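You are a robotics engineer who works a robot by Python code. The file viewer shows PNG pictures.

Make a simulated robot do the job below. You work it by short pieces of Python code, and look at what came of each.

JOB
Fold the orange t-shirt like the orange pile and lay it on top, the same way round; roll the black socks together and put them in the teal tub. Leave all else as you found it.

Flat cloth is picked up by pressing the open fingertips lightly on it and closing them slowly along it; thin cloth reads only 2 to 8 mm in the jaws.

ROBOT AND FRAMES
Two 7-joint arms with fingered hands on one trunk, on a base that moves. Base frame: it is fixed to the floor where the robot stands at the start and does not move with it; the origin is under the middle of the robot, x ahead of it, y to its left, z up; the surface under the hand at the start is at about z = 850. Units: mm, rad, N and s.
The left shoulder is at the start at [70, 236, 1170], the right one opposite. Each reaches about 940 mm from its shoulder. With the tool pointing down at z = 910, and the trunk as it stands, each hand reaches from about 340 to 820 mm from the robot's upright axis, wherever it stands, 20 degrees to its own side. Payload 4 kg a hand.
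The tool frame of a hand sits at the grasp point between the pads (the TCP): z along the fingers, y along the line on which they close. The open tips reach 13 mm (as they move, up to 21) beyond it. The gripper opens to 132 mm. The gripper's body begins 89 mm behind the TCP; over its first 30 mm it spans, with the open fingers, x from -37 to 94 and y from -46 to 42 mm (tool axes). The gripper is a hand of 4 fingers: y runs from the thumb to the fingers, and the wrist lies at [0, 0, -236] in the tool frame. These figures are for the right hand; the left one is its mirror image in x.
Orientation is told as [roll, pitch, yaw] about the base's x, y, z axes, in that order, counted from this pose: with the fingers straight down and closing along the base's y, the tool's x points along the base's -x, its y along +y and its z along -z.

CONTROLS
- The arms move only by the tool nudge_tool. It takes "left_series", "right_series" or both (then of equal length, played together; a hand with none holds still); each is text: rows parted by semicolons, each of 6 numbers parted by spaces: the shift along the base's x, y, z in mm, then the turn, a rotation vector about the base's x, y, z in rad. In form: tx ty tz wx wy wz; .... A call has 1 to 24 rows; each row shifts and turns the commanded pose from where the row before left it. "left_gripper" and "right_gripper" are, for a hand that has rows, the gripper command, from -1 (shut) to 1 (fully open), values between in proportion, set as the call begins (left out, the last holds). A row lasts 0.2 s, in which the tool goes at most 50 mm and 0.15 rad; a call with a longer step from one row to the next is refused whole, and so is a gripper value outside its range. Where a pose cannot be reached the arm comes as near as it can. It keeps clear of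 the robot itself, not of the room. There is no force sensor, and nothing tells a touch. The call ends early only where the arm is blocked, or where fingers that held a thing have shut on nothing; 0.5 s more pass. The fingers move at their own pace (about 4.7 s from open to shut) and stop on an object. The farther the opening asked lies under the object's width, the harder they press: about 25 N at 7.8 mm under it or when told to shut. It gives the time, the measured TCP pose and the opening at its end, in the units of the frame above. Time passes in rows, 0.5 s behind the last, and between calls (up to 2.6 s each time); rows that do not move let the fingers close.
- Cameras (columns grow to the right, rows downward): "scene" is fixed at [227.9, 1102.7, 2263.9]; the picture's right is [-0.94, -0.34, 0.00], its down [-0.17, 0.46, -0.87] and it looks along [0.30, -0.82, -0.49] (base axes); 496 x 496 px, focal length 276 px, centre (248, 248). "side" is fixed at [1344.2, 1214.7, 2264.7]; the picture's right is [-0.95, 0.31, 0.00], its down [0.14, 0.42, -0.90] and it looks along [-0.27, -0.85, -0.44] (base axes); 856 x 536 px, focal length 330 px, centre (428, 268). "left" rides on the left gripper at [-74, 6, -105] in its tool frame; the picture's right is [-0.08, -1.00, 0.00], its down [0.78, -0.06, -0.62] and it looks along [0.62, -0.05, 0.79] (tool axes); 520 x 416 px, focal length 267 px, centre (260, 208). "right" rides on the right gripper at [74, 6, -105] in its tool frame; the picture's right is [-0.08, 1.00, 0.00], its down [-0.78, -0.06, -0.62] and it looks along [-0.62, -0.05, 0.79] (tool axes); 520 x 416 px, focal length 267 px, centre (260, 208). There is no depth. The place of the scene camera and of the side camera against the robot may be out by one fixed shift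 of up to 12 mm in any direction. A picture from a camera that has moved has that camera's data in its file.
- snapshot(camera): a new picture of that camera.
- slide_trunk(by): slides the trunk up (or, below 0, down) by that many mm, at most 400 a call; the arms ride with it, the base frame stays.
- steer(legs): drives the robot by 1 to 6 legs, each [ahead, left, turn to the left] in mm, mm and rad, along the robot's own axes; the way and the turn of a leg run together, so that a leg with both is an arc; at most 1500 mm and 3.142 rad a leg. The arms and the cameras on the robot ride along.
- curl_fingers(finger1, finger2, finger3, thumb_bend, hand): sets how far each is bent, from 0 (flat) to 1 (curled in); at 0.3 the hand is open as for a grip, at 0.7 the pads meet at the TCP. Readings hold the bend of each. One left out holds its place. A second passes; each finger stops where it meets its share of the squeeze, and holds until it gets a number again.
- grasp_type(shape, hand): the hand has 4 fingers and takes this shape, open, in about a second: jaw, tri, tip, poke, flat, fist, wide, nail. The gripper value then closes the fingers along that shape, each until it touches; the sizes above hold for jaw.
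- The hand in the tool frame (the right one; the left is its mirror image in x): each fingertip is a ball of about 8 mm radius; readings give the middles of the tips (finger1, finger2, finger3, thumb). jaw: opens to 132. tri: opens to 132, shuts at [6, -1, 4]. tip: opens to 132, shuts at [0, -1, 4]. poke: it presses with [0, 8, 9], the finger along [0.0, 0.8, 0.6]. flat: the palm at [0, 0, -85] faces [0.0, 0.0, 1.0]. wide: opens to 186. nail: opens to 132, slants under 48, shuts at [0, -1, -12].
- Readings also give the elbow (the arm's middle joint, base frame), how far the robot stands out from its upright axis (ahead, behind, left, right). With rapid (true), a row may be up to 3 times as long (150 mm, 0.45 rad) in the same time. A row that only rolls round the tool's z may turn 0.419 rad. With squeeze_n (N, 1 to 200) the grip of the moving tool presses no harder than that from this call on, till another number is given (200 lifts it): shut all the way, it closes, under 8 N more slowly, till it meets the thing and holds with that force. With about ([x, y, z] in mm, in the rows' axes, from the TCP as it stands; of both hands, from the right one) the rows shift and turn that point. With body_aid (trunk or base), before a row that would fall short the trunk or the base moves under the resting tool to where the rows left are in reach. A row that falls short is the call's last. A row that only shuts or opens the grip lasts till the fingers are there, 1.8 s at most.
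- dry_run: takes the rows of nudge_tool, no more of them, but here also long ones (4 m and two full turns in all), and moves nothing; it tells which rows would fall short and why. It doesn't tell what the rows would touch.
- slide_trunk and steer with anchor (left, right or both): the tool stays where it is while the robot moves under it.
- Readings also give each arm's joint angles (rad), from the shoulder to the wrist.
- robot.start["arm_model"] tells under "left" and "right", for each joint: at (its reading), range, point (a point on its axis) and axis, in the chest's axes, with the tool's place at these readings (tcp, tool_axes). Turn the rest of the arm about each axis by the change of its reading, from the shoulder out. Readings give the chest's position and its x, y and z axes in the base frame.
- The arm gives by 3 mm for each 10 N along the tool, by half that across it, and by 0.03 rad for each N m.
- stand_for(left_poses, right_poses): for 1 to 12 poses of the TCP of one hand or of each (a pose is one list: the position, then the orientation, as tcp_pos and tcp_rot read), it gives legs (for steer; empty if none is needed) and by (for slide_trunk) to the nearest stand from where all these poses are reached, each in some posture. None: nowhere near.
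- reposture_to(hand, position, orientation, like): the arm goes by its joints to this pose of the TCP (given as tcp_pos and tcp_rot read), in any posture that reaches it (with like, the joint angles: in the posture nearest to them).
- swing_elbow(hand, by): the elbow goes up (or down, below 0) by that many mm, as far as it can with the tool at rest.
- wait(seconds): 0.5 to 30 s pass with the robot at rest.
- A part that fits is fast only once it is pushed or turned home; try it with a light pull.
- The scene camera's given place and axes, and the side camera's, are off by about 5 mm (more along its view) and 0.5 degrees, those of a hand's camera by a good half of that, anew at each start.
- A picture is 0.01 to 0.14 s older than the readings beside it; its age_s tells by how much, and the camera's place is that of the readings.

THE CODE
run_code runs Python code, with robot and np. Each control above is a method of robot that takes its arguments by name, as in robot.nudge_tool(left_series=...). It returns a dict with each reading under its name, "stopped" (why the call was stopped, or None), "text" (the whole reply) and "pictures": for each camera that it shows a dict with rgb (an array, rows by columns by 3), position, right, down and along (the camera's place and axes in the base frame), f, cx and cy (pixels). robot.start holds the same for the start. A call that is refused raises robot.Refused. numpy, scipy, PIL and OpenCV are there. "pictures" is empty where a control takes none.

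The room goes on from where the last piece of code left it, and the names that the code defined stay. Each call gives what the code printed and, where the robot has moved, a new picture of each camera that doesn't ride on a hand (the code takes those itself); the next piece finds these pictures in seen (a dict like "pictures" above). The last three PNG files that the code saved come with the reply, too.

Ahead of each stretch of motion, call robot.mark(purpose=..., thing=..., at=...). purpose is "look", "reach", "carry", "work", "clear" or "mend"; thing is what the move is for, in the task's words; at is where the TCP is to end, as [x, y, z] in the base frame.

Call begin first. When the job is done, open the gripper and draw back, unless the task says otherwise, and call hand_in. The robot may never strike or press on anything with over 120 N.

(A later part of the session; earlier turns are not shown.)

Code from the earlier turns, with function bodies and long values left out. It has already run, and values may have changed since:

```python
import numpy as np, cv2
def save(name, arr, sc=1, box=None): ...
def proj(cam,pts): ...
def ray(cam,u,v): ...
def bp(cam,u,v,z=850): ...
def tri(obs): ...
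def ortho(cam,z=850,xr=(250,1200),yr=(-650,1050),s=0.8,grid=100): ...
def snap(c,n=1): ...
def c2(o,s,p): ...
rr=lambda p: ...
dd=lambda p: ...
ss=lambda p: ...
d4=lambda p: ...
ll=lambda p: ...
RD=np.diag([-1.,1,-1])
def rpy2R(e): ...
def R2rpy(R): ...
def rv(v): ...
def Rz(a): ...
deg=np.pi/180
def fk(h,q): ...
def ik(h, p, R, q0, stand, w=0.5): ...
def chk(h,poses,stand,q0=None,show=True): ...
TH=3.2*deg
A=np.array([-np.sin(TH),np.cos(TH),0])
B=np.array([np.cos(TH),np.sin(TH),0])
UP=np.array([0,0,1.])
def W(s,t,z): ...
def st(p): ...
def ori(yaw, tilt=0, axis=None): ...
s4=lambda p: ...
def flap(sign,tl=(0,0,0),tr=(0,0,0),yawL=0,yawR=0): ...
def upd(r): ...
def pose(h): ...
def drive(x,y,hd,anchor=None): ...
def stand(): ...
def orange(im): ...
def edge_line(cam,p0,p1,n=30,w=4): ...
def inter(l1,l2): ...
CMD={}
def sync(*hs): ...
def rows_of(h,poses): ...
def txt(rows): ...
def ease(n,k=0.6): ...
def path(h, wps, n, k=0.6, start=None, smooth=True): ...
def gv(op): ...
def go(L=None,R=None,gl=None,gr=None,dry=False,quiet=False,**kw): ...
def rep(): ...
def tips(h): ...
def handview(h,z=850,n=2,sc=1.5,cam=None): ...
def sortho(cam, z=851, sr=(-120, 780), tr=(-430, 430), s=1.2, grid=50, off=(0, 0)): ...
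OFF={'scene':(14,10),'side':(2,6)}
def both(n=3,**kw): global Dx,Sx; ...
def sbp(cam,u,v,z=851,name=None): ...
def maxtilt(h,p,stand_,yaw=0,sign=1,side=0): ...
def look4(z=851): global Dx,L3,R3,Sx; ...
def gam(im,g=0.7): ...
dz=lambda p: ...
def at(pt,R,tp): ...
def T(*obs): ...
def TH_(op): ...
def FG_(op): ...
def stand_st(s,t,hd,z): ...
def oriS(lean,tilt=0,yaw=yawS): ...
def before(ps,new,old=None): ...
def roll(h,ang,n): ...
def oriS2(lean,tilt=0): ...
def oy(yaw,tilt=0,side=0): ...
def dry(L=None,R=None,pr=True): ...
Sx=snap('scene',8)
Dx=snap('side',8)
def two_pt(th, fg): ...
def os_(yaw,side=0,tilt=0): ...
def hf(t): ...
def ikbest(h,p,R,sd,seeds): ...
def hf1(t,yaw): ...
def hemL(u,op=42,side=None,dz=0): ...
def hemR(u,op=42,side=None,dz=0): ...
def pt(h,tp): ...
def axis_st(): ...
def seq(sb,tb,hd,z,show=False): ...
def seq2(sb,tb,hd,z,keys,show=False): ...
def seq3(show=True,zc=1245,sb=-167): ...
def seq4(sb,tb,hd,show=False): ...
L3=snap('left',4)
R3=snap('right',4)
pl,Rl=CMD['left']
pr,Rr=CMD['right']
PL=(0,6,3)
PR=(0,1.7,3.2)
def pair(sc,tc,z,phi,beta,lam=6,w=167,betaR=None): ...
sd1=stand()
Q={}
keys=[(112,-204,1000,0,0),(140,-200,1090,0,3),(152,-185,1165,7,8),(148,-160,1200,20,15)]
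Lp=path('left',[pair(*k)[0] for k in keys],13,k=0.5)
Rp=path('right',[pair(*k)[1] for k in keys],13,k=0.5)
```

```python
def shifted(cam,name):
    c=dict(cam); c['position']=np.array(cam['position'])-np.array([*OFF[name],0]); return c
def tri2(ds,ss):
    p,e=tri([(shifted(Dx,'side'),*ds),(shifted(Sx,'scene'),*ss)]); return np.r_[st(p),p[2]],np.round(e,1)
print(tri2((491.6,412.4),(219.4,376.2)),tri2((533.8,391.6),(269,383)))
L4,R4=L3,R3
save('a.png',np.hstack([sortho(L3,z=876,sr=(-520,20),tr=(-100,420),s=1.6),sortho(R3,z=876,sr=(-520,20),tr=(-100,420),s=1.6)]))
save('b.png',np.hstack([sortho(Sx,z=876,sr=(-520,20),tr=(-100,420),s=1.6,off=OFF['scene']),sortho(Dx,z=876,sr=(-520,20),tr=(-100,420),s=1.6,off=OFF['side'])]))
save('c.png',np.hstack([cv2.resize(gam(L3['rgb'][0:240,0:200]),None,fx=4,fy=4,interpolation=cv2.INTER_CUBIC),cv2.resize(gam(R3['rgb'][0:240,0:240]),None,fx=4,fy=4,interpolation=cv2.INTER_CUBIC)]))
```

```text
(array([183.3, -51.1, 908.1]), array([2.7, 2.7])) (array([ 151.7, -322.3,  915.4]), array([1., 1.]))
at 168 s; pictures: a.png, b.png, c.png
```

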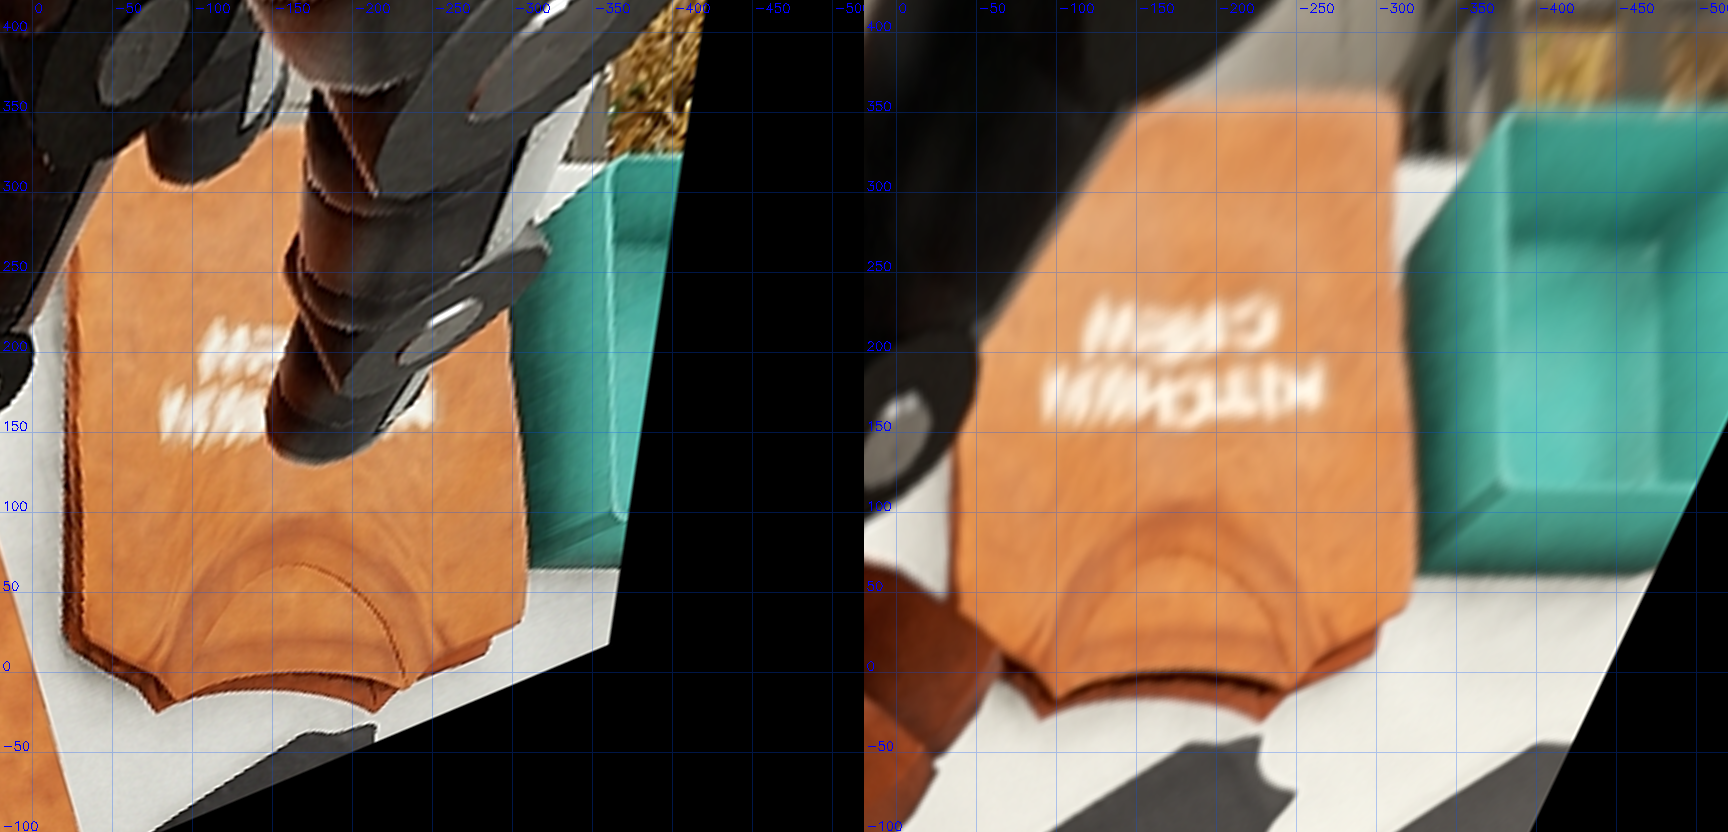

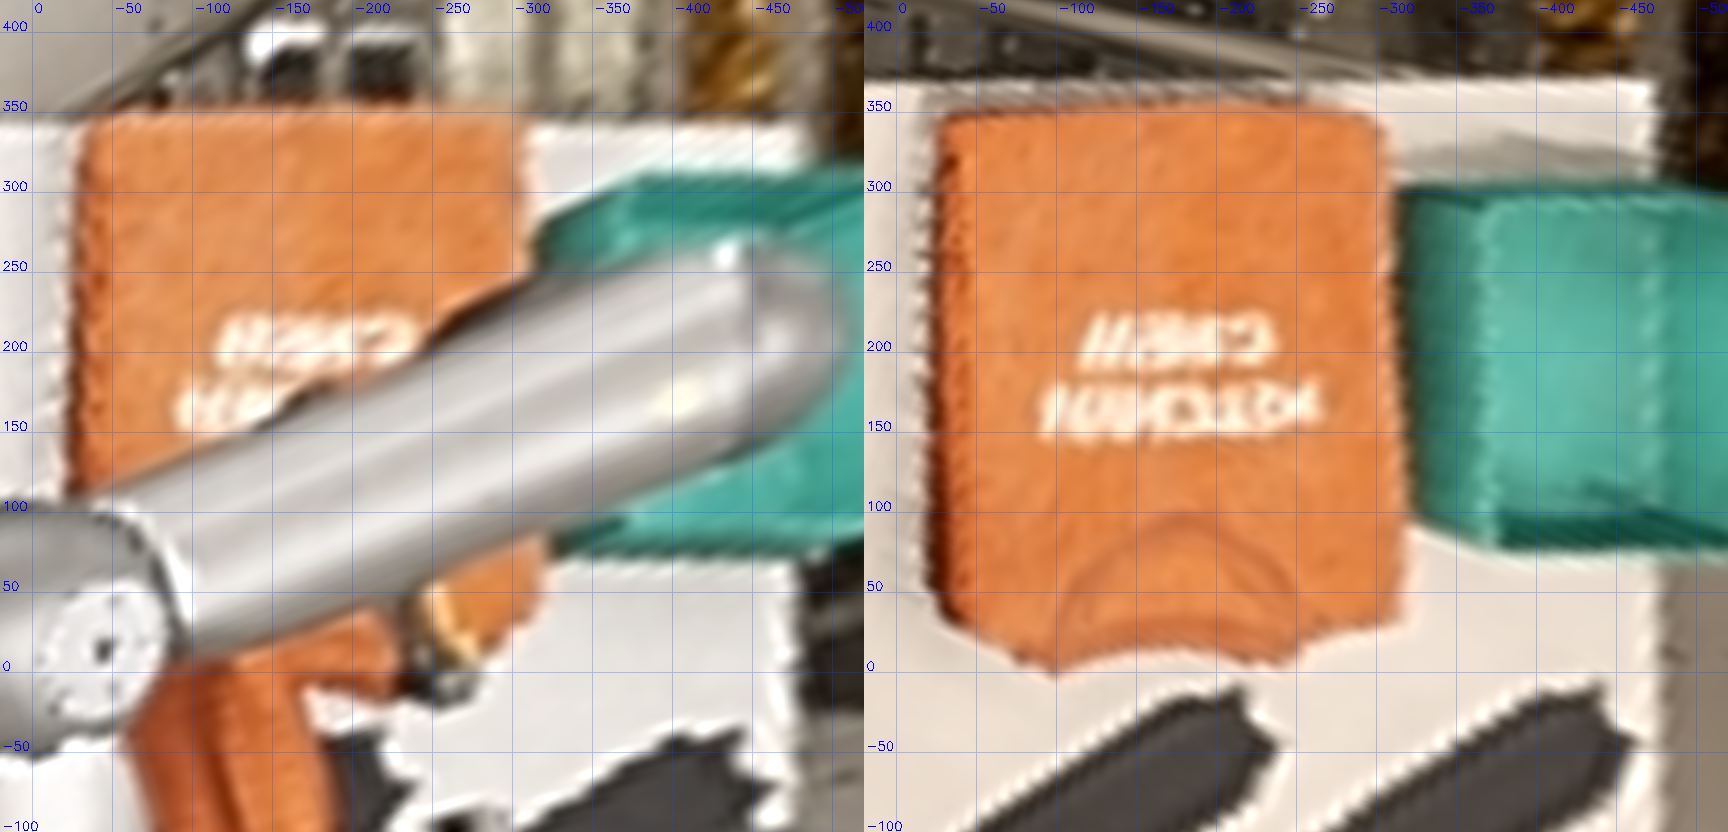

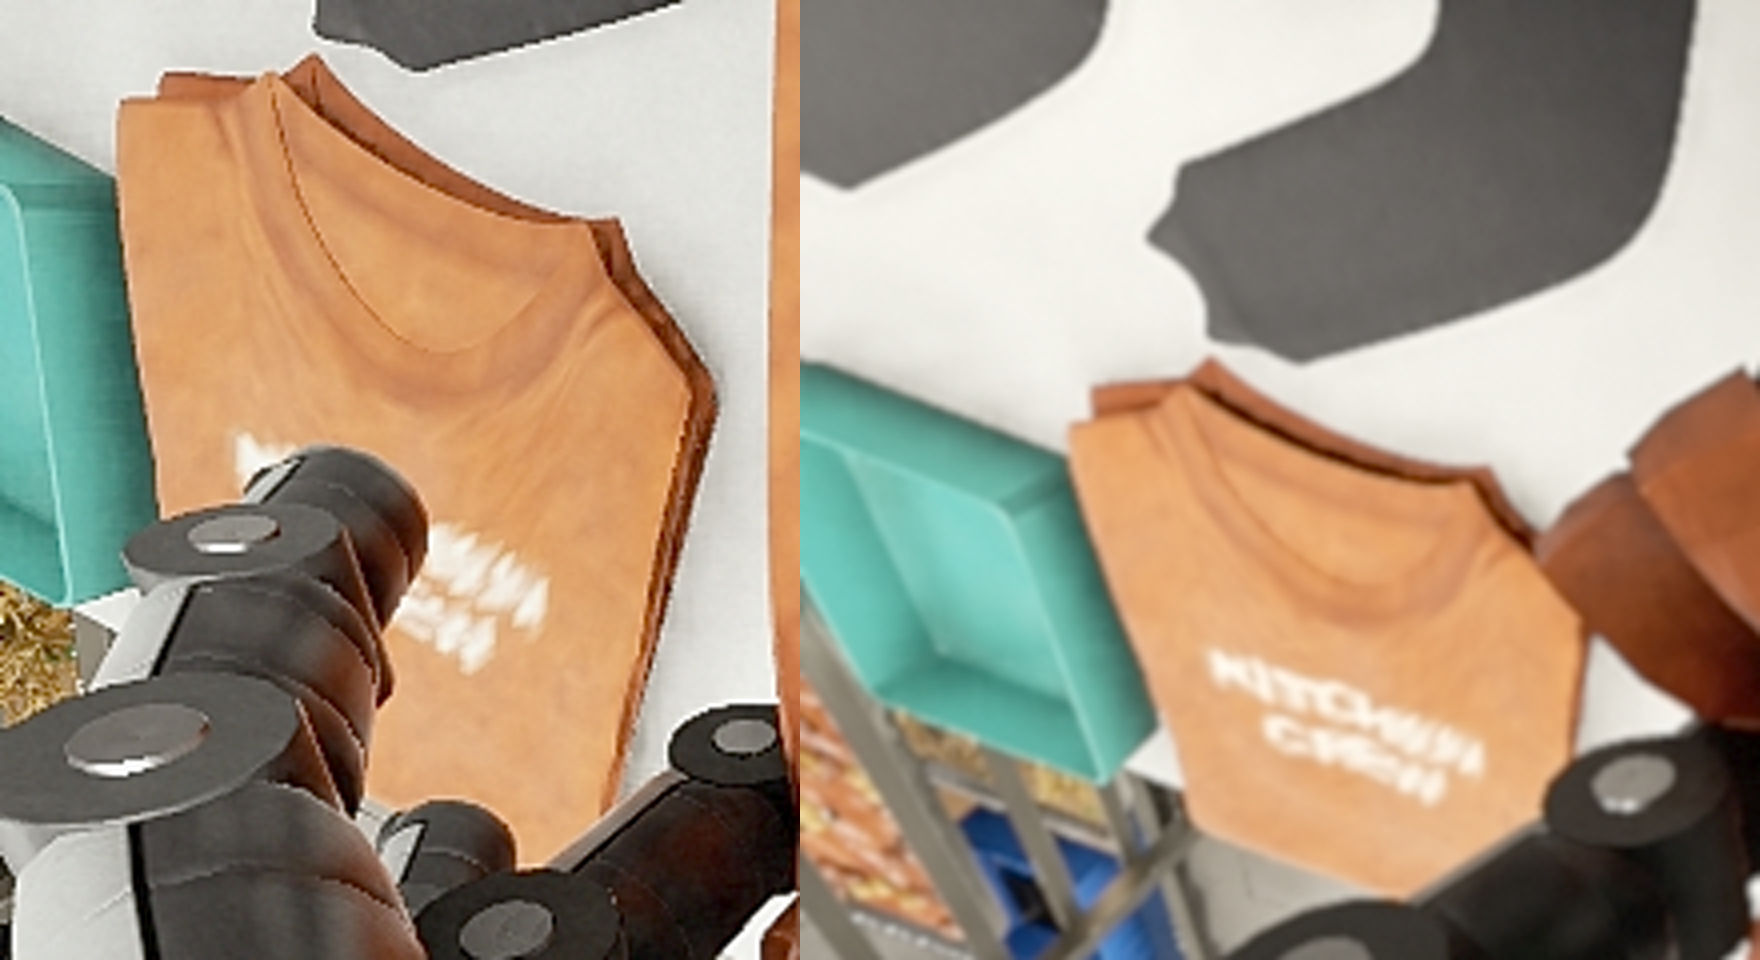

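```python
keys=[(125,-122,1214,38,25),(72,-52,1222,58,42),(-15,40,1226,73.6,58)]
Lp=path('left',[pair(*k)[0] for k in keys],14,k=0.6); Rp=path('right',[pair(*k)[1] for k in keys],14,k=0.6)
if dry(Lp,Rp):
    go(Lp,Rp); print(pt('left',PL),pt('right',PR))
    sd=stand_st(-167,-646,0,1410)
    r=drive(*sd[:3]); print(r['stopped']); sync(); rep(); print(pt('left',PL),pt('right',PR),axis_st())
    look4(); save('b.png',np.hstack([cv2.resize(Dx['rgb'][270:430,370:550],None,fx=5,fy=5,interpolation=cv2.INTER_CUBIC),cv2.resize(Sx['rgb'][230:390,150:310],None,fx=5,fy=5,interpolation=cv2.INTER_CUBIC)])); import os; os.remove('c.png')
```

```text
['every row is in reach']
left [ 812.3  109.5 1222.6] st [64.4 58. ] err [-0.1 -2.7  0.1] rot err 0.005 open 7.5 bend [0.27, 0.65, 0.27, 0.7] tips [[-22.9, 77.6, 4.0], [0.0, 18.2, 4.4], [23.2, 78.2, 2.8], [-0.5, -3.4, 2.6]] q [1.799, 0.56, -1.866, 1.836, -0.833, -0.761, 2.594]
right [ 777.9  -54.4 1228.7] st [-97.4  14.5] err [ 0.  -2.4 -0.4] rot err 0.002 open 8.8 bend [0.27, 0.68, 0.27, 0.68] tips [[23.7, 78.0, 3.2], [0.3, 11.7, 4.7], [-22.5, 77.1, 4.7], [-0.6, -9.8, 2.0]] q [2.051, 0.412, -2.196, 1.831, -0.707, -0.644, -0.33]
t 173.1 chest z 1410.7
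[  62.4   63.4 1226.1] [ -97.5   16.3 1225.6]
None
left [ 836.9  -37.7 1223.2] st [-84.   74.3] err [0. 0. 0.] rot err 0.000 open 7.5 bend [0.27, 0.65, 0.27, 0.7] tips [[-22.9, 77.6, 4.0], [0.0, 18.2, 4.4], [23.2, 78.2, 2.8], [-0.5, -3.4, 2.6]] q [1.799, 0.562, -1.866, 1.836, -0.833, -0.761, 2.594]
right [ 850.3 -204.  1229.3] st [-250.8   78.4] err [0. 0. 0.] rot err 0.000 open 8.8 bend [0.27, 0.68, 0.27, 0.68] tips [[23.7, 78.0, 3.2], [0.3, 11.7, 4.7], [-22.5, 77.1, 4.7], [-0.6, -9.8, 2.0]] q [2.051, 0.41, -2.194, 1.831, -0.709, -0.646, -0.328]
t 175.6 chest z 1411.0
[ -84.3   80.  1226.7] [-250.4   80.2 1226.2] [-174.6 -646.9    0.2]
at 176 s; pictures: scene, side, a.png, b.png
```

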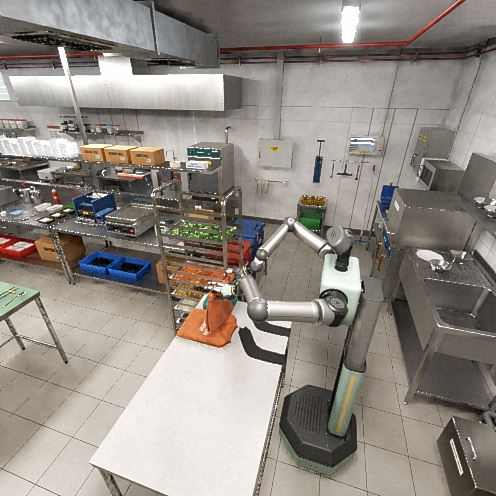

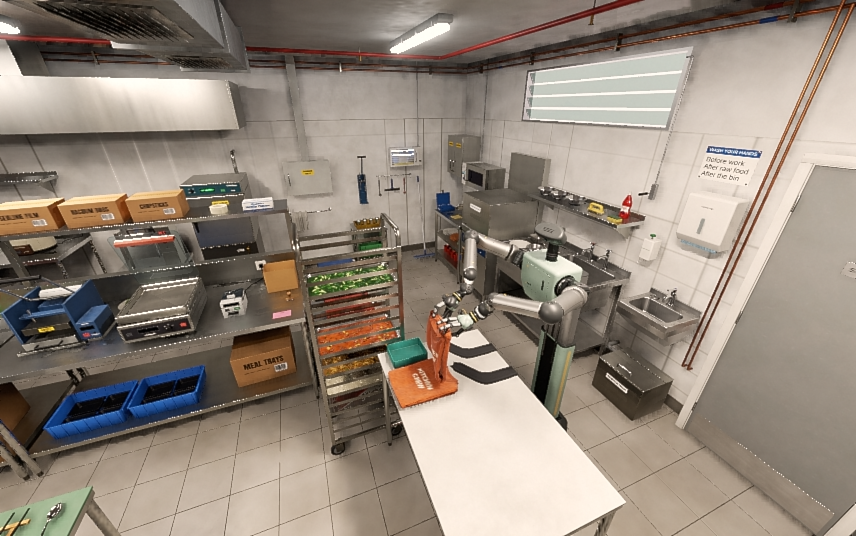

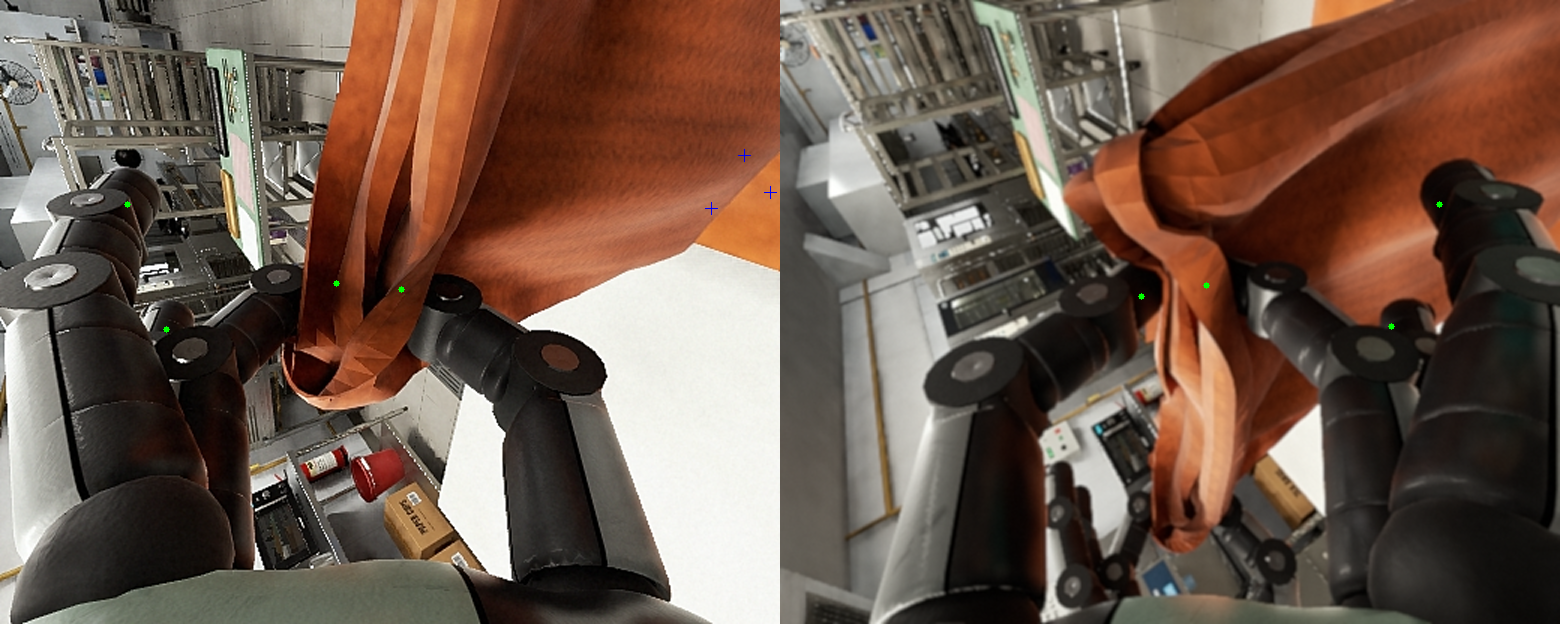

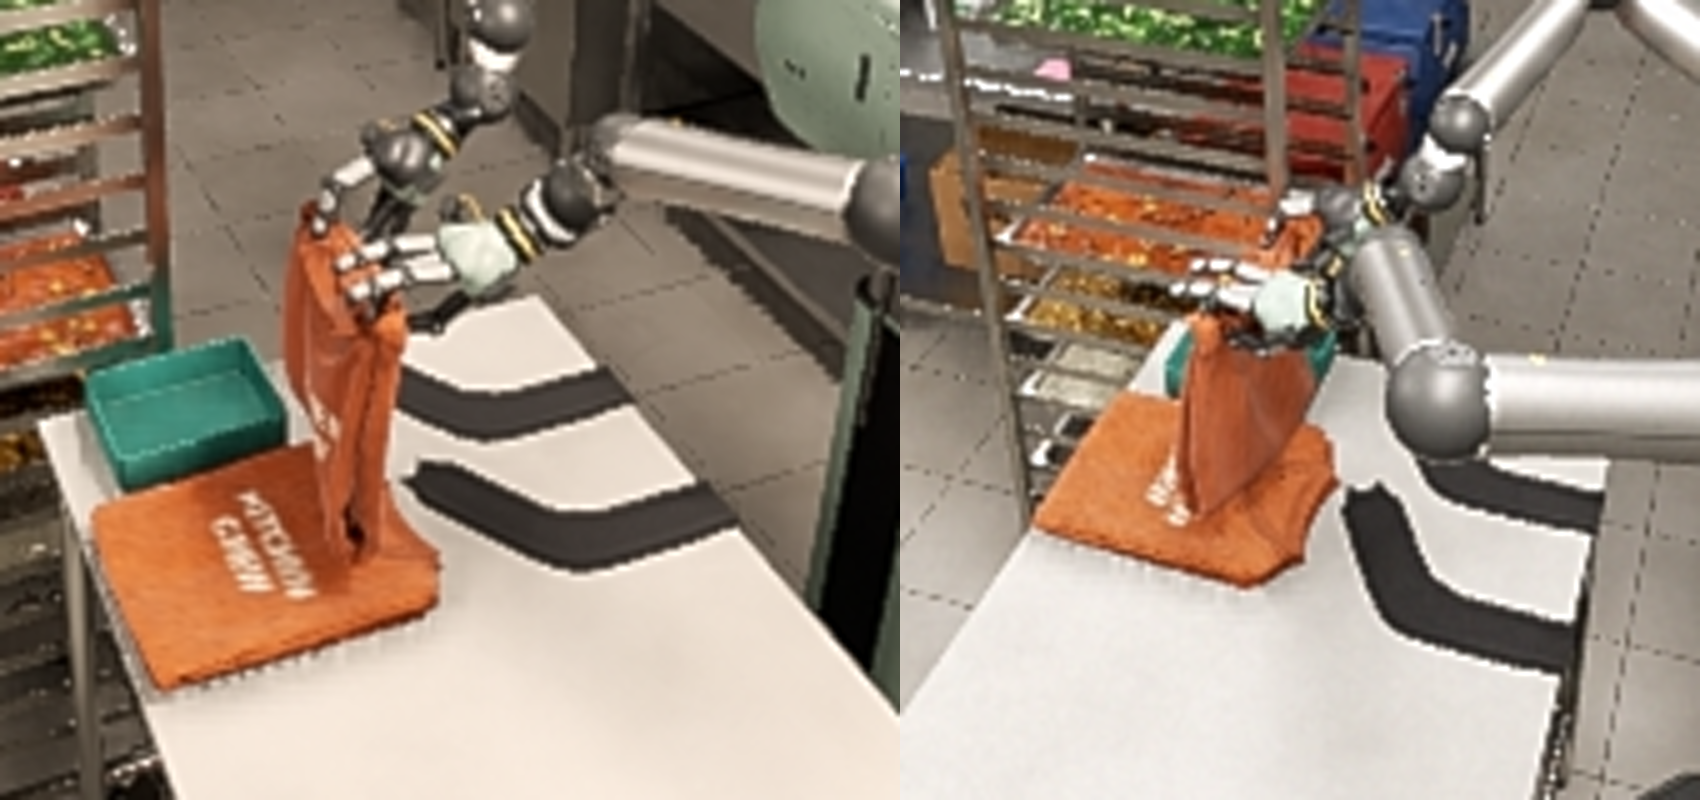

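```python
print(tri2((440.4,382.4),(209.6,333.4)))
r=upd(robot.slide_trunk(by=-170,anchor='both')); print(r['stopped']); sync(); rep()
keys=[(-167,200,1220,90,70),(-167,290,1205,90,78),(-167,332,1190,90,82)]
Lp=path('left',[pair(*k)[0] for k in keys],12,k=0.9); Rp=path('right',[pair(*k)[1] for k in keys],12,k=0.9)
dry(Lp,Rp)
```

```text
(array([-68.5, 116.3, 929.3]), array([2.3, 2.3]))
None
left [ 838.   -41.  1223.5] st [-87.3  75.2] err [0. 0. 0.] rot err 0.000 open 7.5 bend [0.27, 0.65, 0.27, 0.7] tips [[-22.9, 77.6, 4.0], [0.0, 18.2, 4.4], [23.2, 78.2, 2.8], [-0.5, -3.4, 2.6]] q [2.054, 0.534, -1.686, 1.756, -1.143, -0.471, 2.683]
right [ 851.6 -207.1 1229.7] st [-253.9   79.5] err [0. 0. 0.] rot err 0.000 open 8.8 bend [0.27, 0.68, 0.27, 0.68] tips [[23.7, 78.0, 3.2], [0.3, 11.7, 4.7], [-22.5, 77.1, 4.7], [-0.6, -9.8, 2.0]] q [2.314, 0.435, -2.044, 1.759, -0.923, -0.316, -0.318]
t 180.3 chest z 1240.3
['every row is in reach']
at 180 s; pictures: scene, side
```

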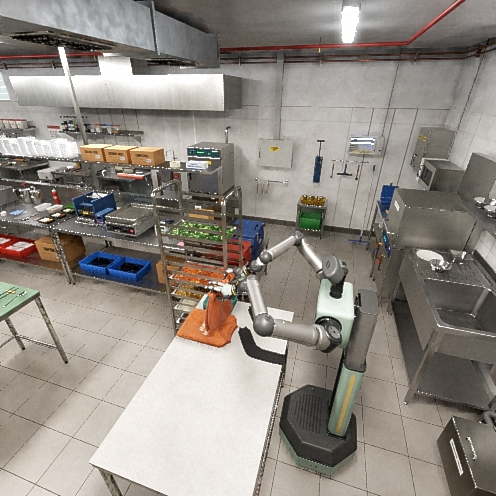

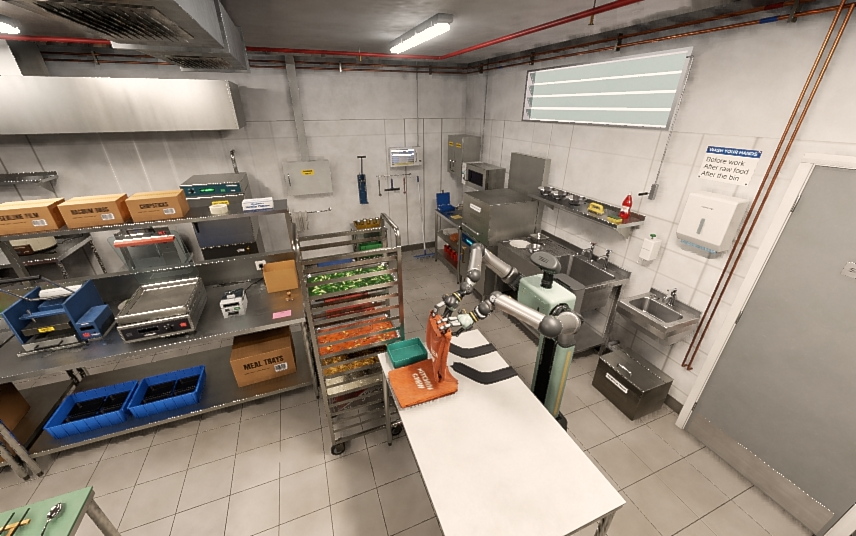

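```python
for bt in (66,70,74,78):
    keys=[(-167,200,1218,90,(58+bt)/2),(-167,285,1205,90,bt-2),(-167,326,1192,90,bt)]
    Lp=path('left',[pair(*k)[0] for k in keys],13,k=0.9); Rp=path('right',[pair(*k)[1] for k in keys],13,k=0.9)
    if dry(Lp,Rp): break
print(bt)
go(Lp,Rp); print(pt('left',PL),pt('right',PR))
def lookp(box_d=(360,280,500,420),box_s=(150,250,270,370)):
    global L3,R3,Sx,Dx
    L3,a=handview('left'); R3,b=handview('right'); Sx=snap('scene',3); Dx=snap('side',3)
    save('a.png',np.hstack([a,b]))
    x0,y0,x1,y1=box_d; d=cv2.resize(Dx['rgb'][y0:y1,x0:x1],None,fx=6,fy=6,interpolation=cv2.INTER_CUBIC)
    x0,y0,x1,y1=box_s; s_=cv2.resize(Sx['rgb'][y0:y1,x0:x1],None,fx=7,fy=7,interpolation=cv2.INTER_CUBIC)
    save('b.png',np.hstack([d,s_]))
lookp()
```

```text
['every row is in reach']
66
left [1082.4  -21.5 1187.1] st [-81.5 320.3] err [-0.6  1.6 -0.6] rot err 0.002 open 7.5 bend [0.27, 0.65, 0.27, 0.7] tips [[-22.9, 77.6, 4.0], [0.0, 18.2, 4.4], [23.2, 78.2, 2.8], [-0.5, -3.4, 2.6]] q [1.772, 0.073, -1.84, 0.548, -0.539, -0.152, 2.042]
right [1098.  -188.6 1194.3] st [-249.2  326.6] err [ 2.7  1.8 -0.5] rot err 0.001 open 8.8 bend [0.27, 0.68, 0.27, 0.68] tips [[23.7, 78.0, 3.2], [0.3, 11.7, 4.7], [-22.5, 77.1, 4.7], [-0.6, -9.8, 2.0]] q [1.817, -0.052, -2.176, 0.421, -0.485, 0.038, -0.815]
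t 185.0 chest z 1240.2
[ -81.8  325.5 1191.4] [-248.9  328.8 1191.5]
at 185 s; pictures: scene, side, a.png, b.png
```

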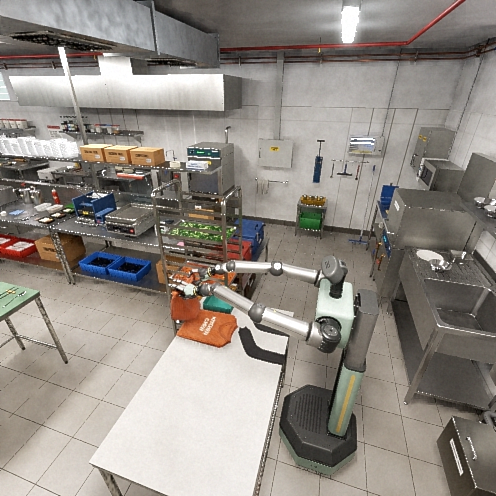

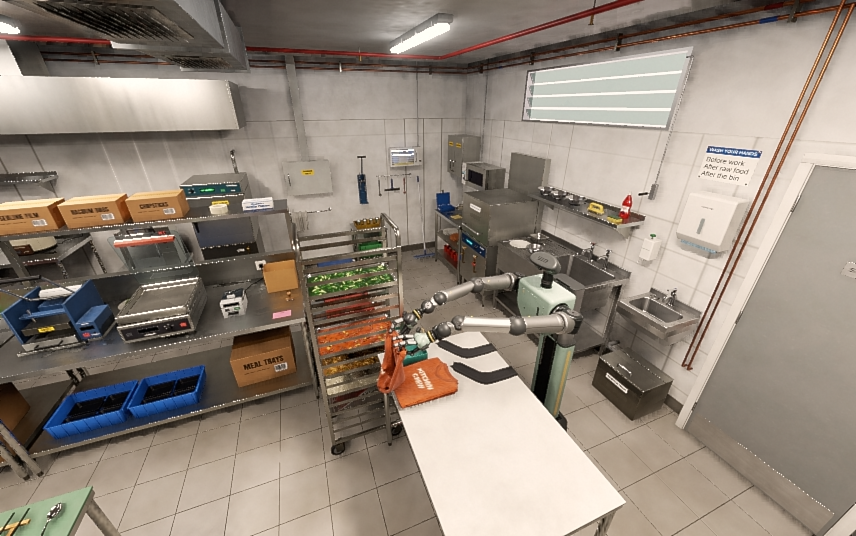

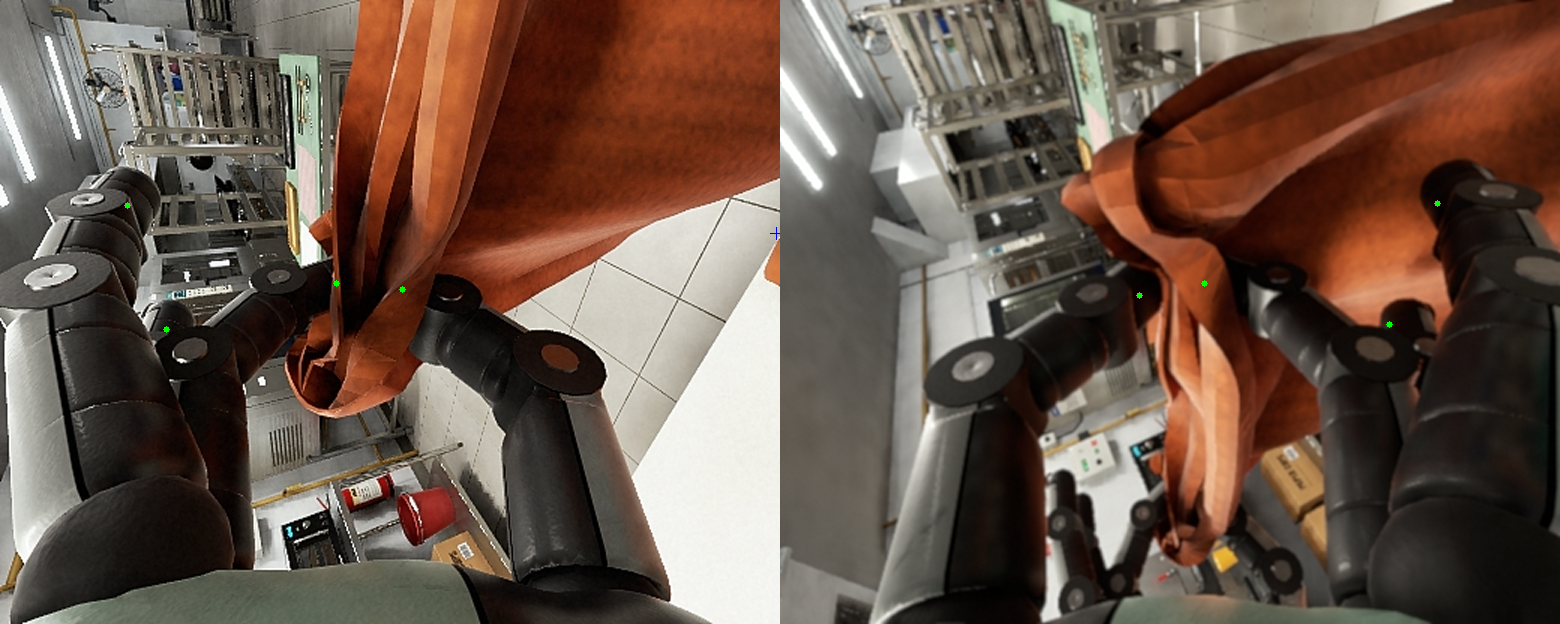

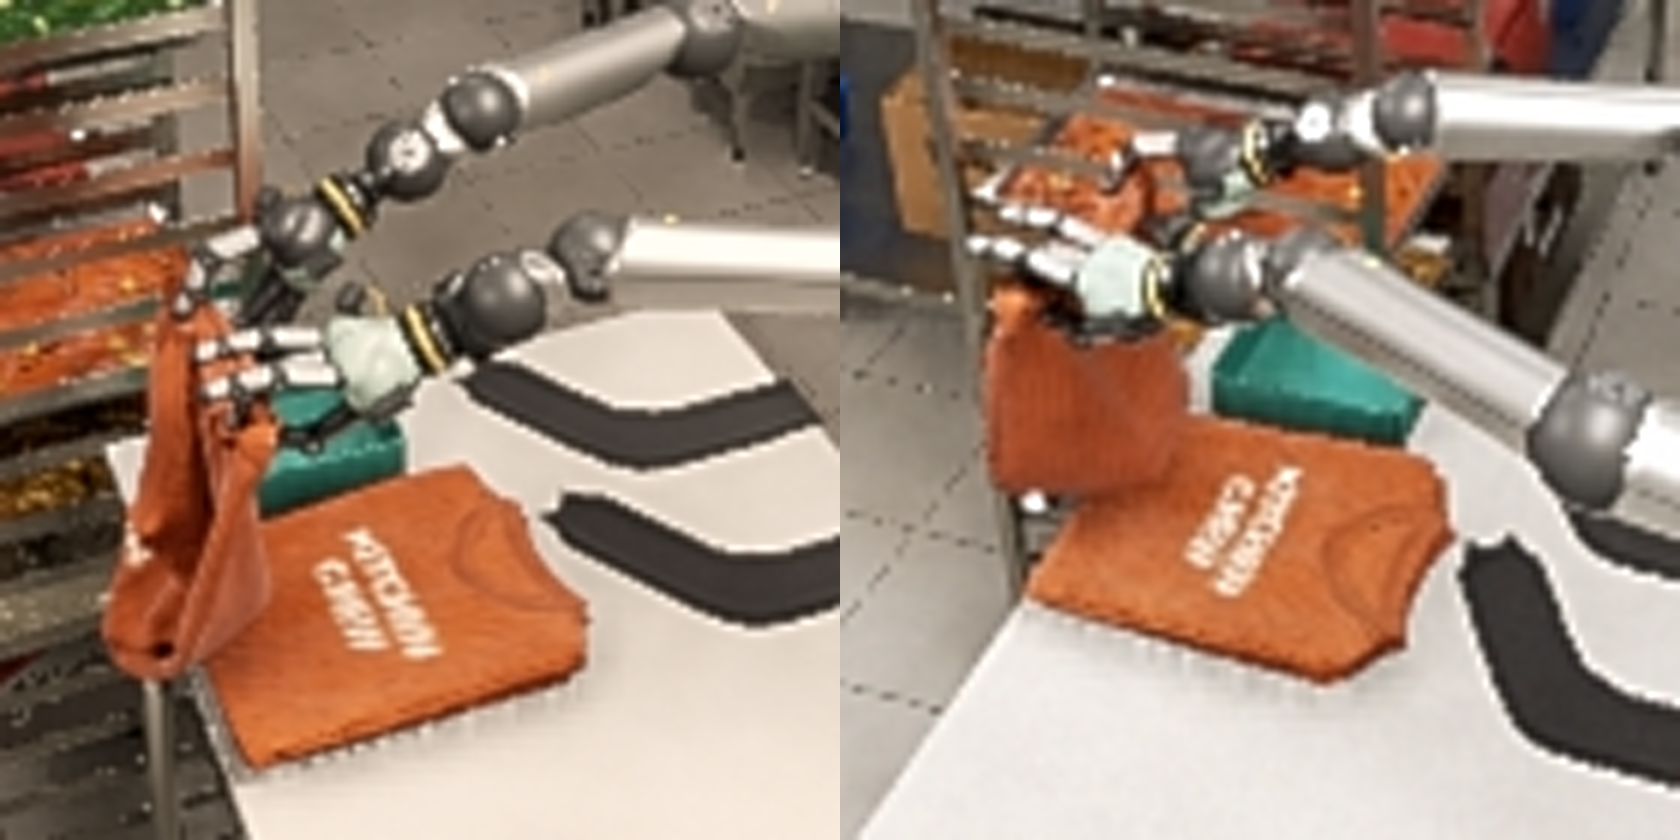

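```python
lookp()
upd(robot.wait(seconds=0.5)); rep()
D2=snap('side',3); S2=snap('scene',3)
save('c.png',np.hstack([cv2.resize(D2['rgb'][280:420,360:500],None,fx=6,fy=6,interpolation=cv2.INTER_CUBIC),cv2.resize(S2['rgb'][250:370,150:270],None,fx=7,fy=7,interpolation=cv2.INTER_CUBIC)]))
```

```text
left [1082.3  -22.2 1187. ] st [-82.2 320.2] err [-0.7  0.9 -0.7] rot err 0.002 open 7.5 bend [0.27, 0.65, 0.27, 0.7] tips [[-22.9, 77.6, 4.0], [0.0, 18.2, 4.4], [23.2, 78.2, 2.8], [-0.5, -3.4, 2.6]] q [1.772, 0.077, -1.84, 0.557, -0.541, -0.155, 2.044]
right [1098.1 -189.  1194.3] st [-249.6  326.7] err [ 2.8  1.4 -0.5] rot err 0.001 open 8.8 bend [0.27, 0.68, 0.27, 0.68] tips [[23.7, 78.0, 3.2], [0.3, 11.7, 4.7], [-22.5, 77.1, 4.7], [-0.6, -9.8, 2.0]] q [1.817, -0.052, -2.176, 0.421, -0.485, 0.038, -0.815]
t 186.9 chest z 1240.2
at 187 s; pictures: scene, side, a.png, b.png, c.png
```

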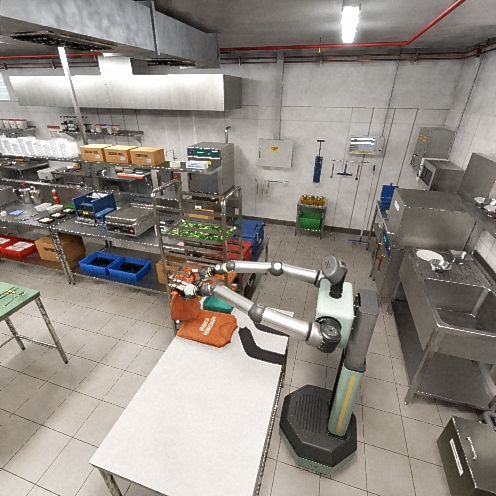

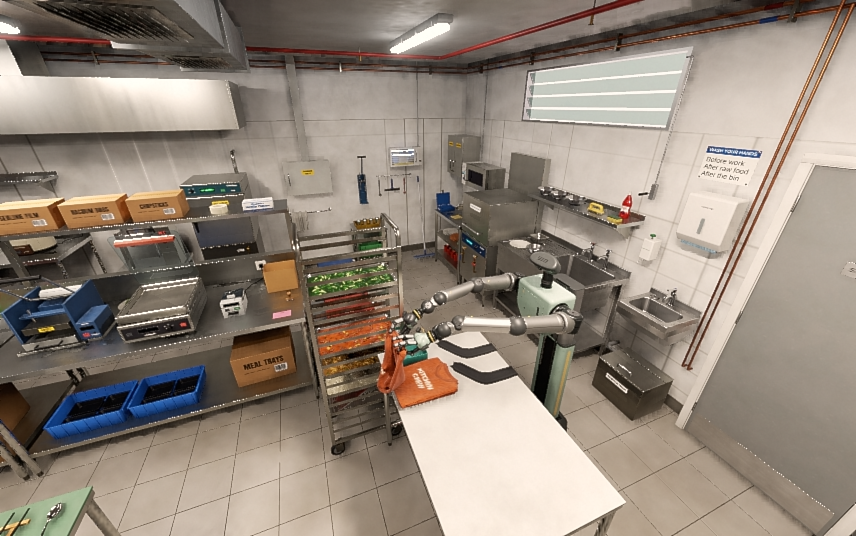

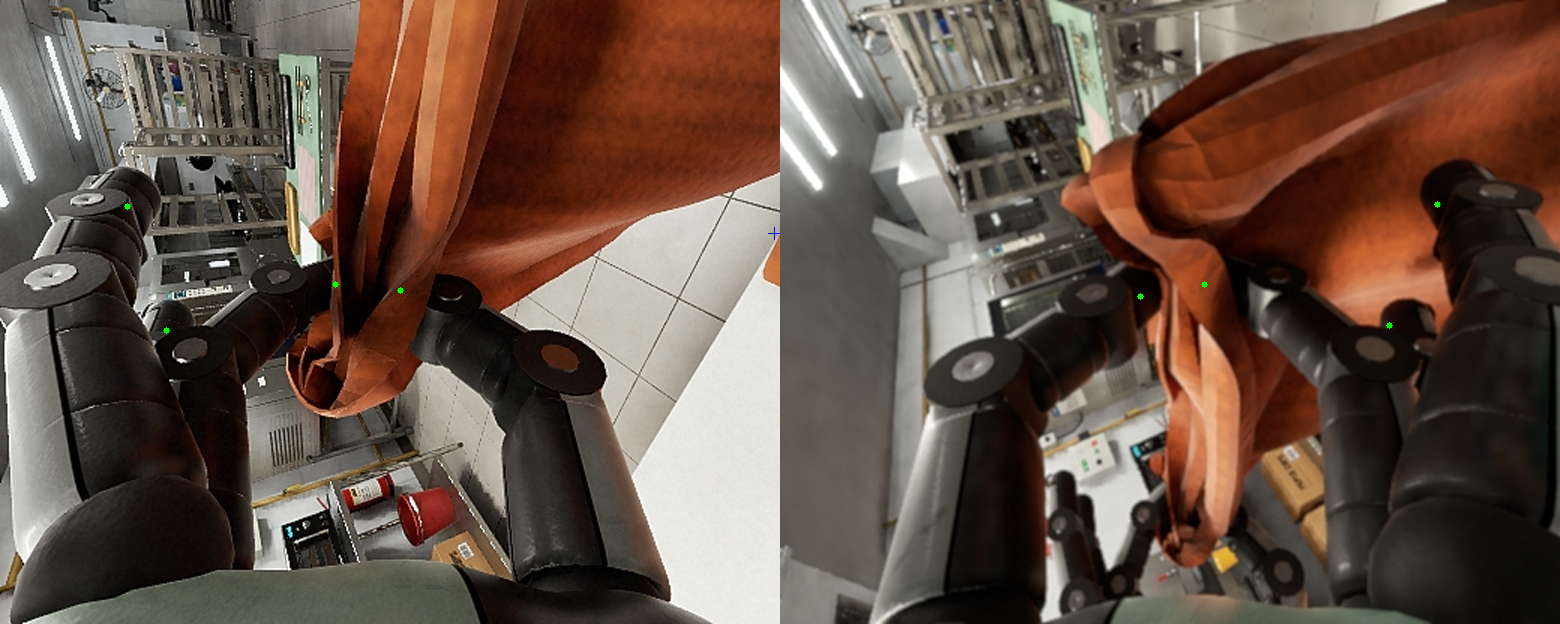

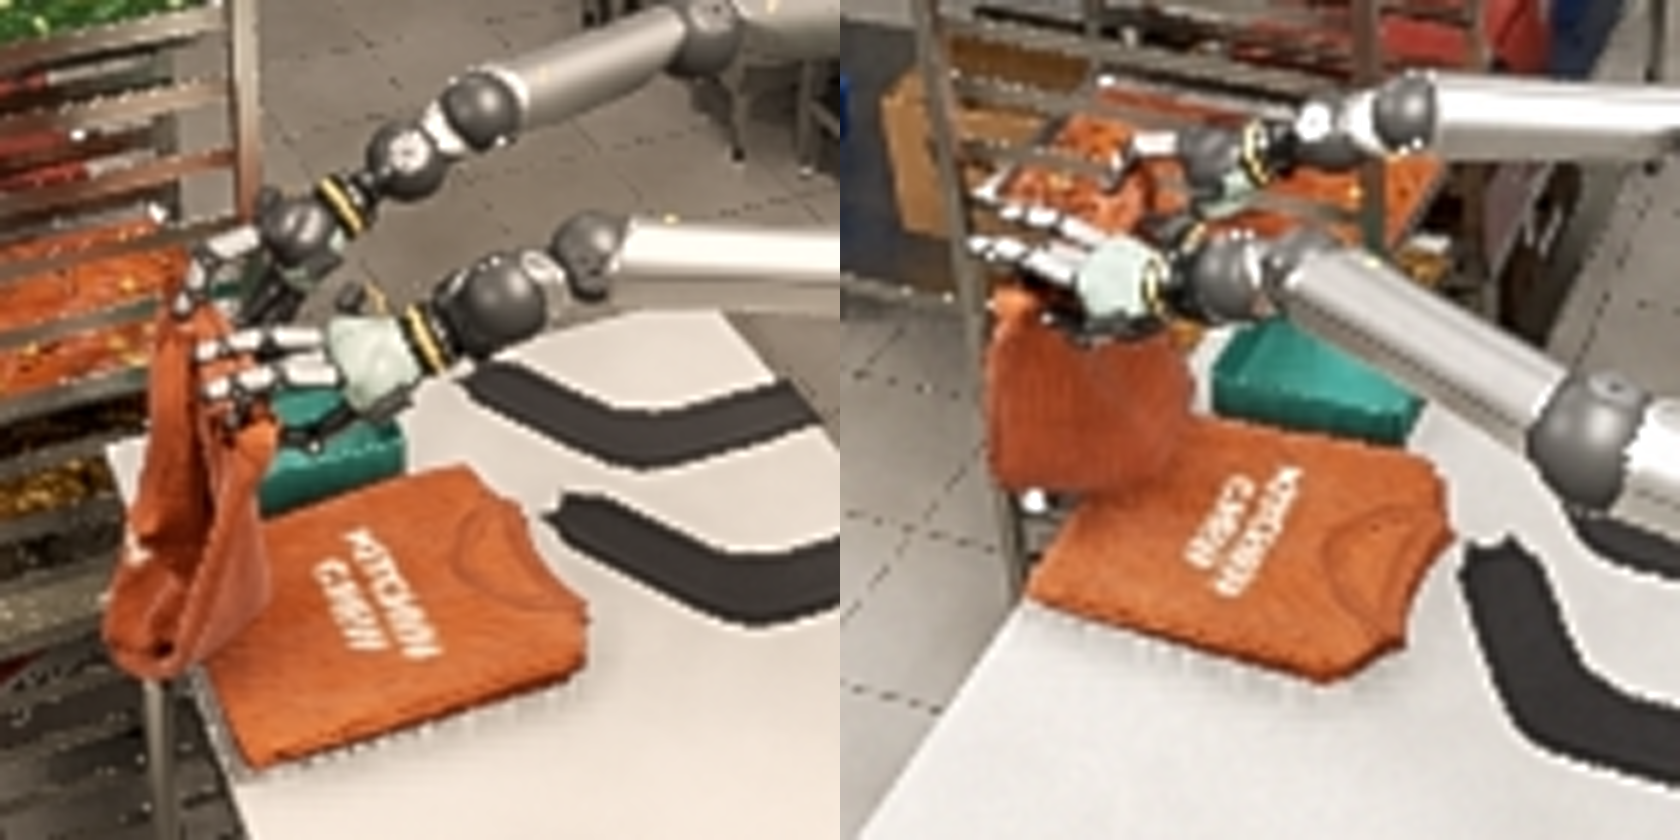

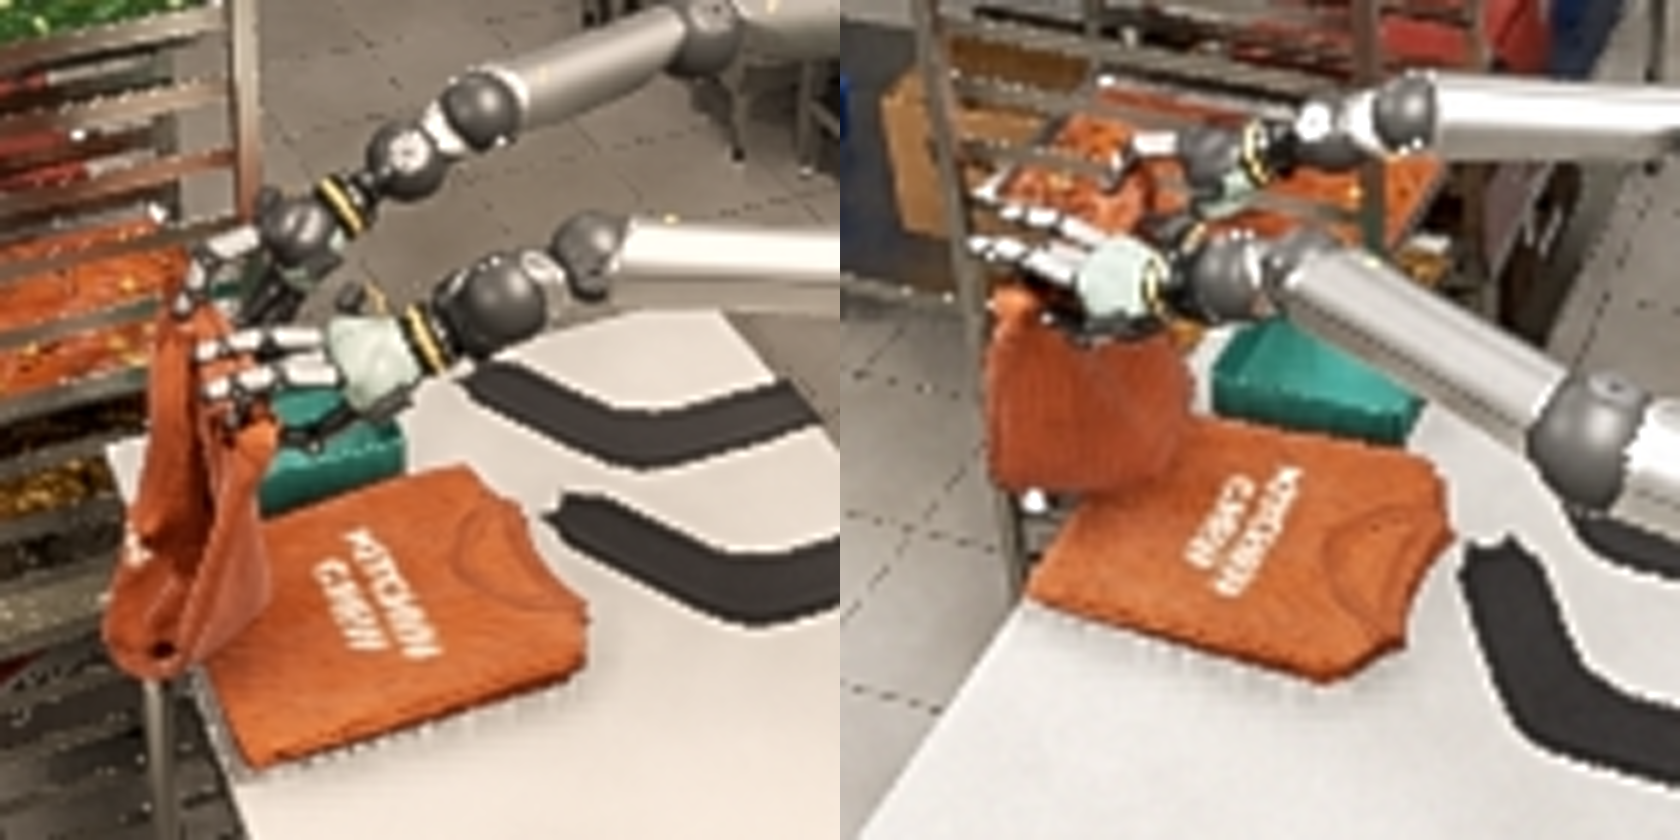

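```python
print('left bottom',tri2((385,392.5),(173.3,319.3)))
print('pile far left',tri2((401.7,408),(177.1,335)))
print('bulge',tri2((360+268/6,280+595/6),(150+(1140-840)/7,250+492/7)))
print('top left corner',tri2((360+262/6,280+435/6),(150+(1008-840)/7,250+300/7)))
def overlay(cam,name,box,sc,pts):
    x0,y0,x1,y1=box; im=cv2.resize(gam(cam['rgb'][y0:y1,x0:x1]),None,fx=sc,fy=sc,interpolation=cv2.INTER_CUBIC)
    for poly,col in pts:
        uv,_=proj(shifted(cam,name),np.array([W(*p) for p in poly])); uv=((uv-[x0,y0])*sc).astype(int)
        cv2.polylines(im,[uv],True,col,1)
    return im
polys=[([(-30,335,1200),(-305,335,1200),(-305,335,902),(-30,335,902)],(0,255,0)),([(-30,350,876),(-305,350,876),(-310,30,876),(-30,30,876)],(0,0,255))]
Sx=snap('scene',8); Dx=snap('side',8)
save('a.png',np.hstack([overlay(Dx,'side',(365,310,445,410),10,polys),overlay(Sx,'scene',(160,265,240,365),10,polys)]))
L3=snap('left',3); R3=snap('right',3)
save('b.png',np.hstack([cv2.resize(gam(L3['rgb'][100:300,160:360]),None,fx=4,fy=4,interpolation=cv2.INTER_CUBIC),cv2.resize(gam(R3['rgb'][216:416,180:380]),None,fx=4,fy=4,interpolation=cv2.INTER_CUBIC)]))
```

```text
left bottom (array([-120.7,  408.8,  918.2]), array([0., 0.]))
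pile far left (array([-42.8, 344.1, 865. ]), array([2.3, 2.3]))
bulge (array([-168.1,  284.3,  911.5]), array([8.4, 8.4]))
top left corner (array([ -49.8,  319.2, 1217.2]), array([2.2, 2.2]))
at 187 s; pictures: a.png, b.png
```

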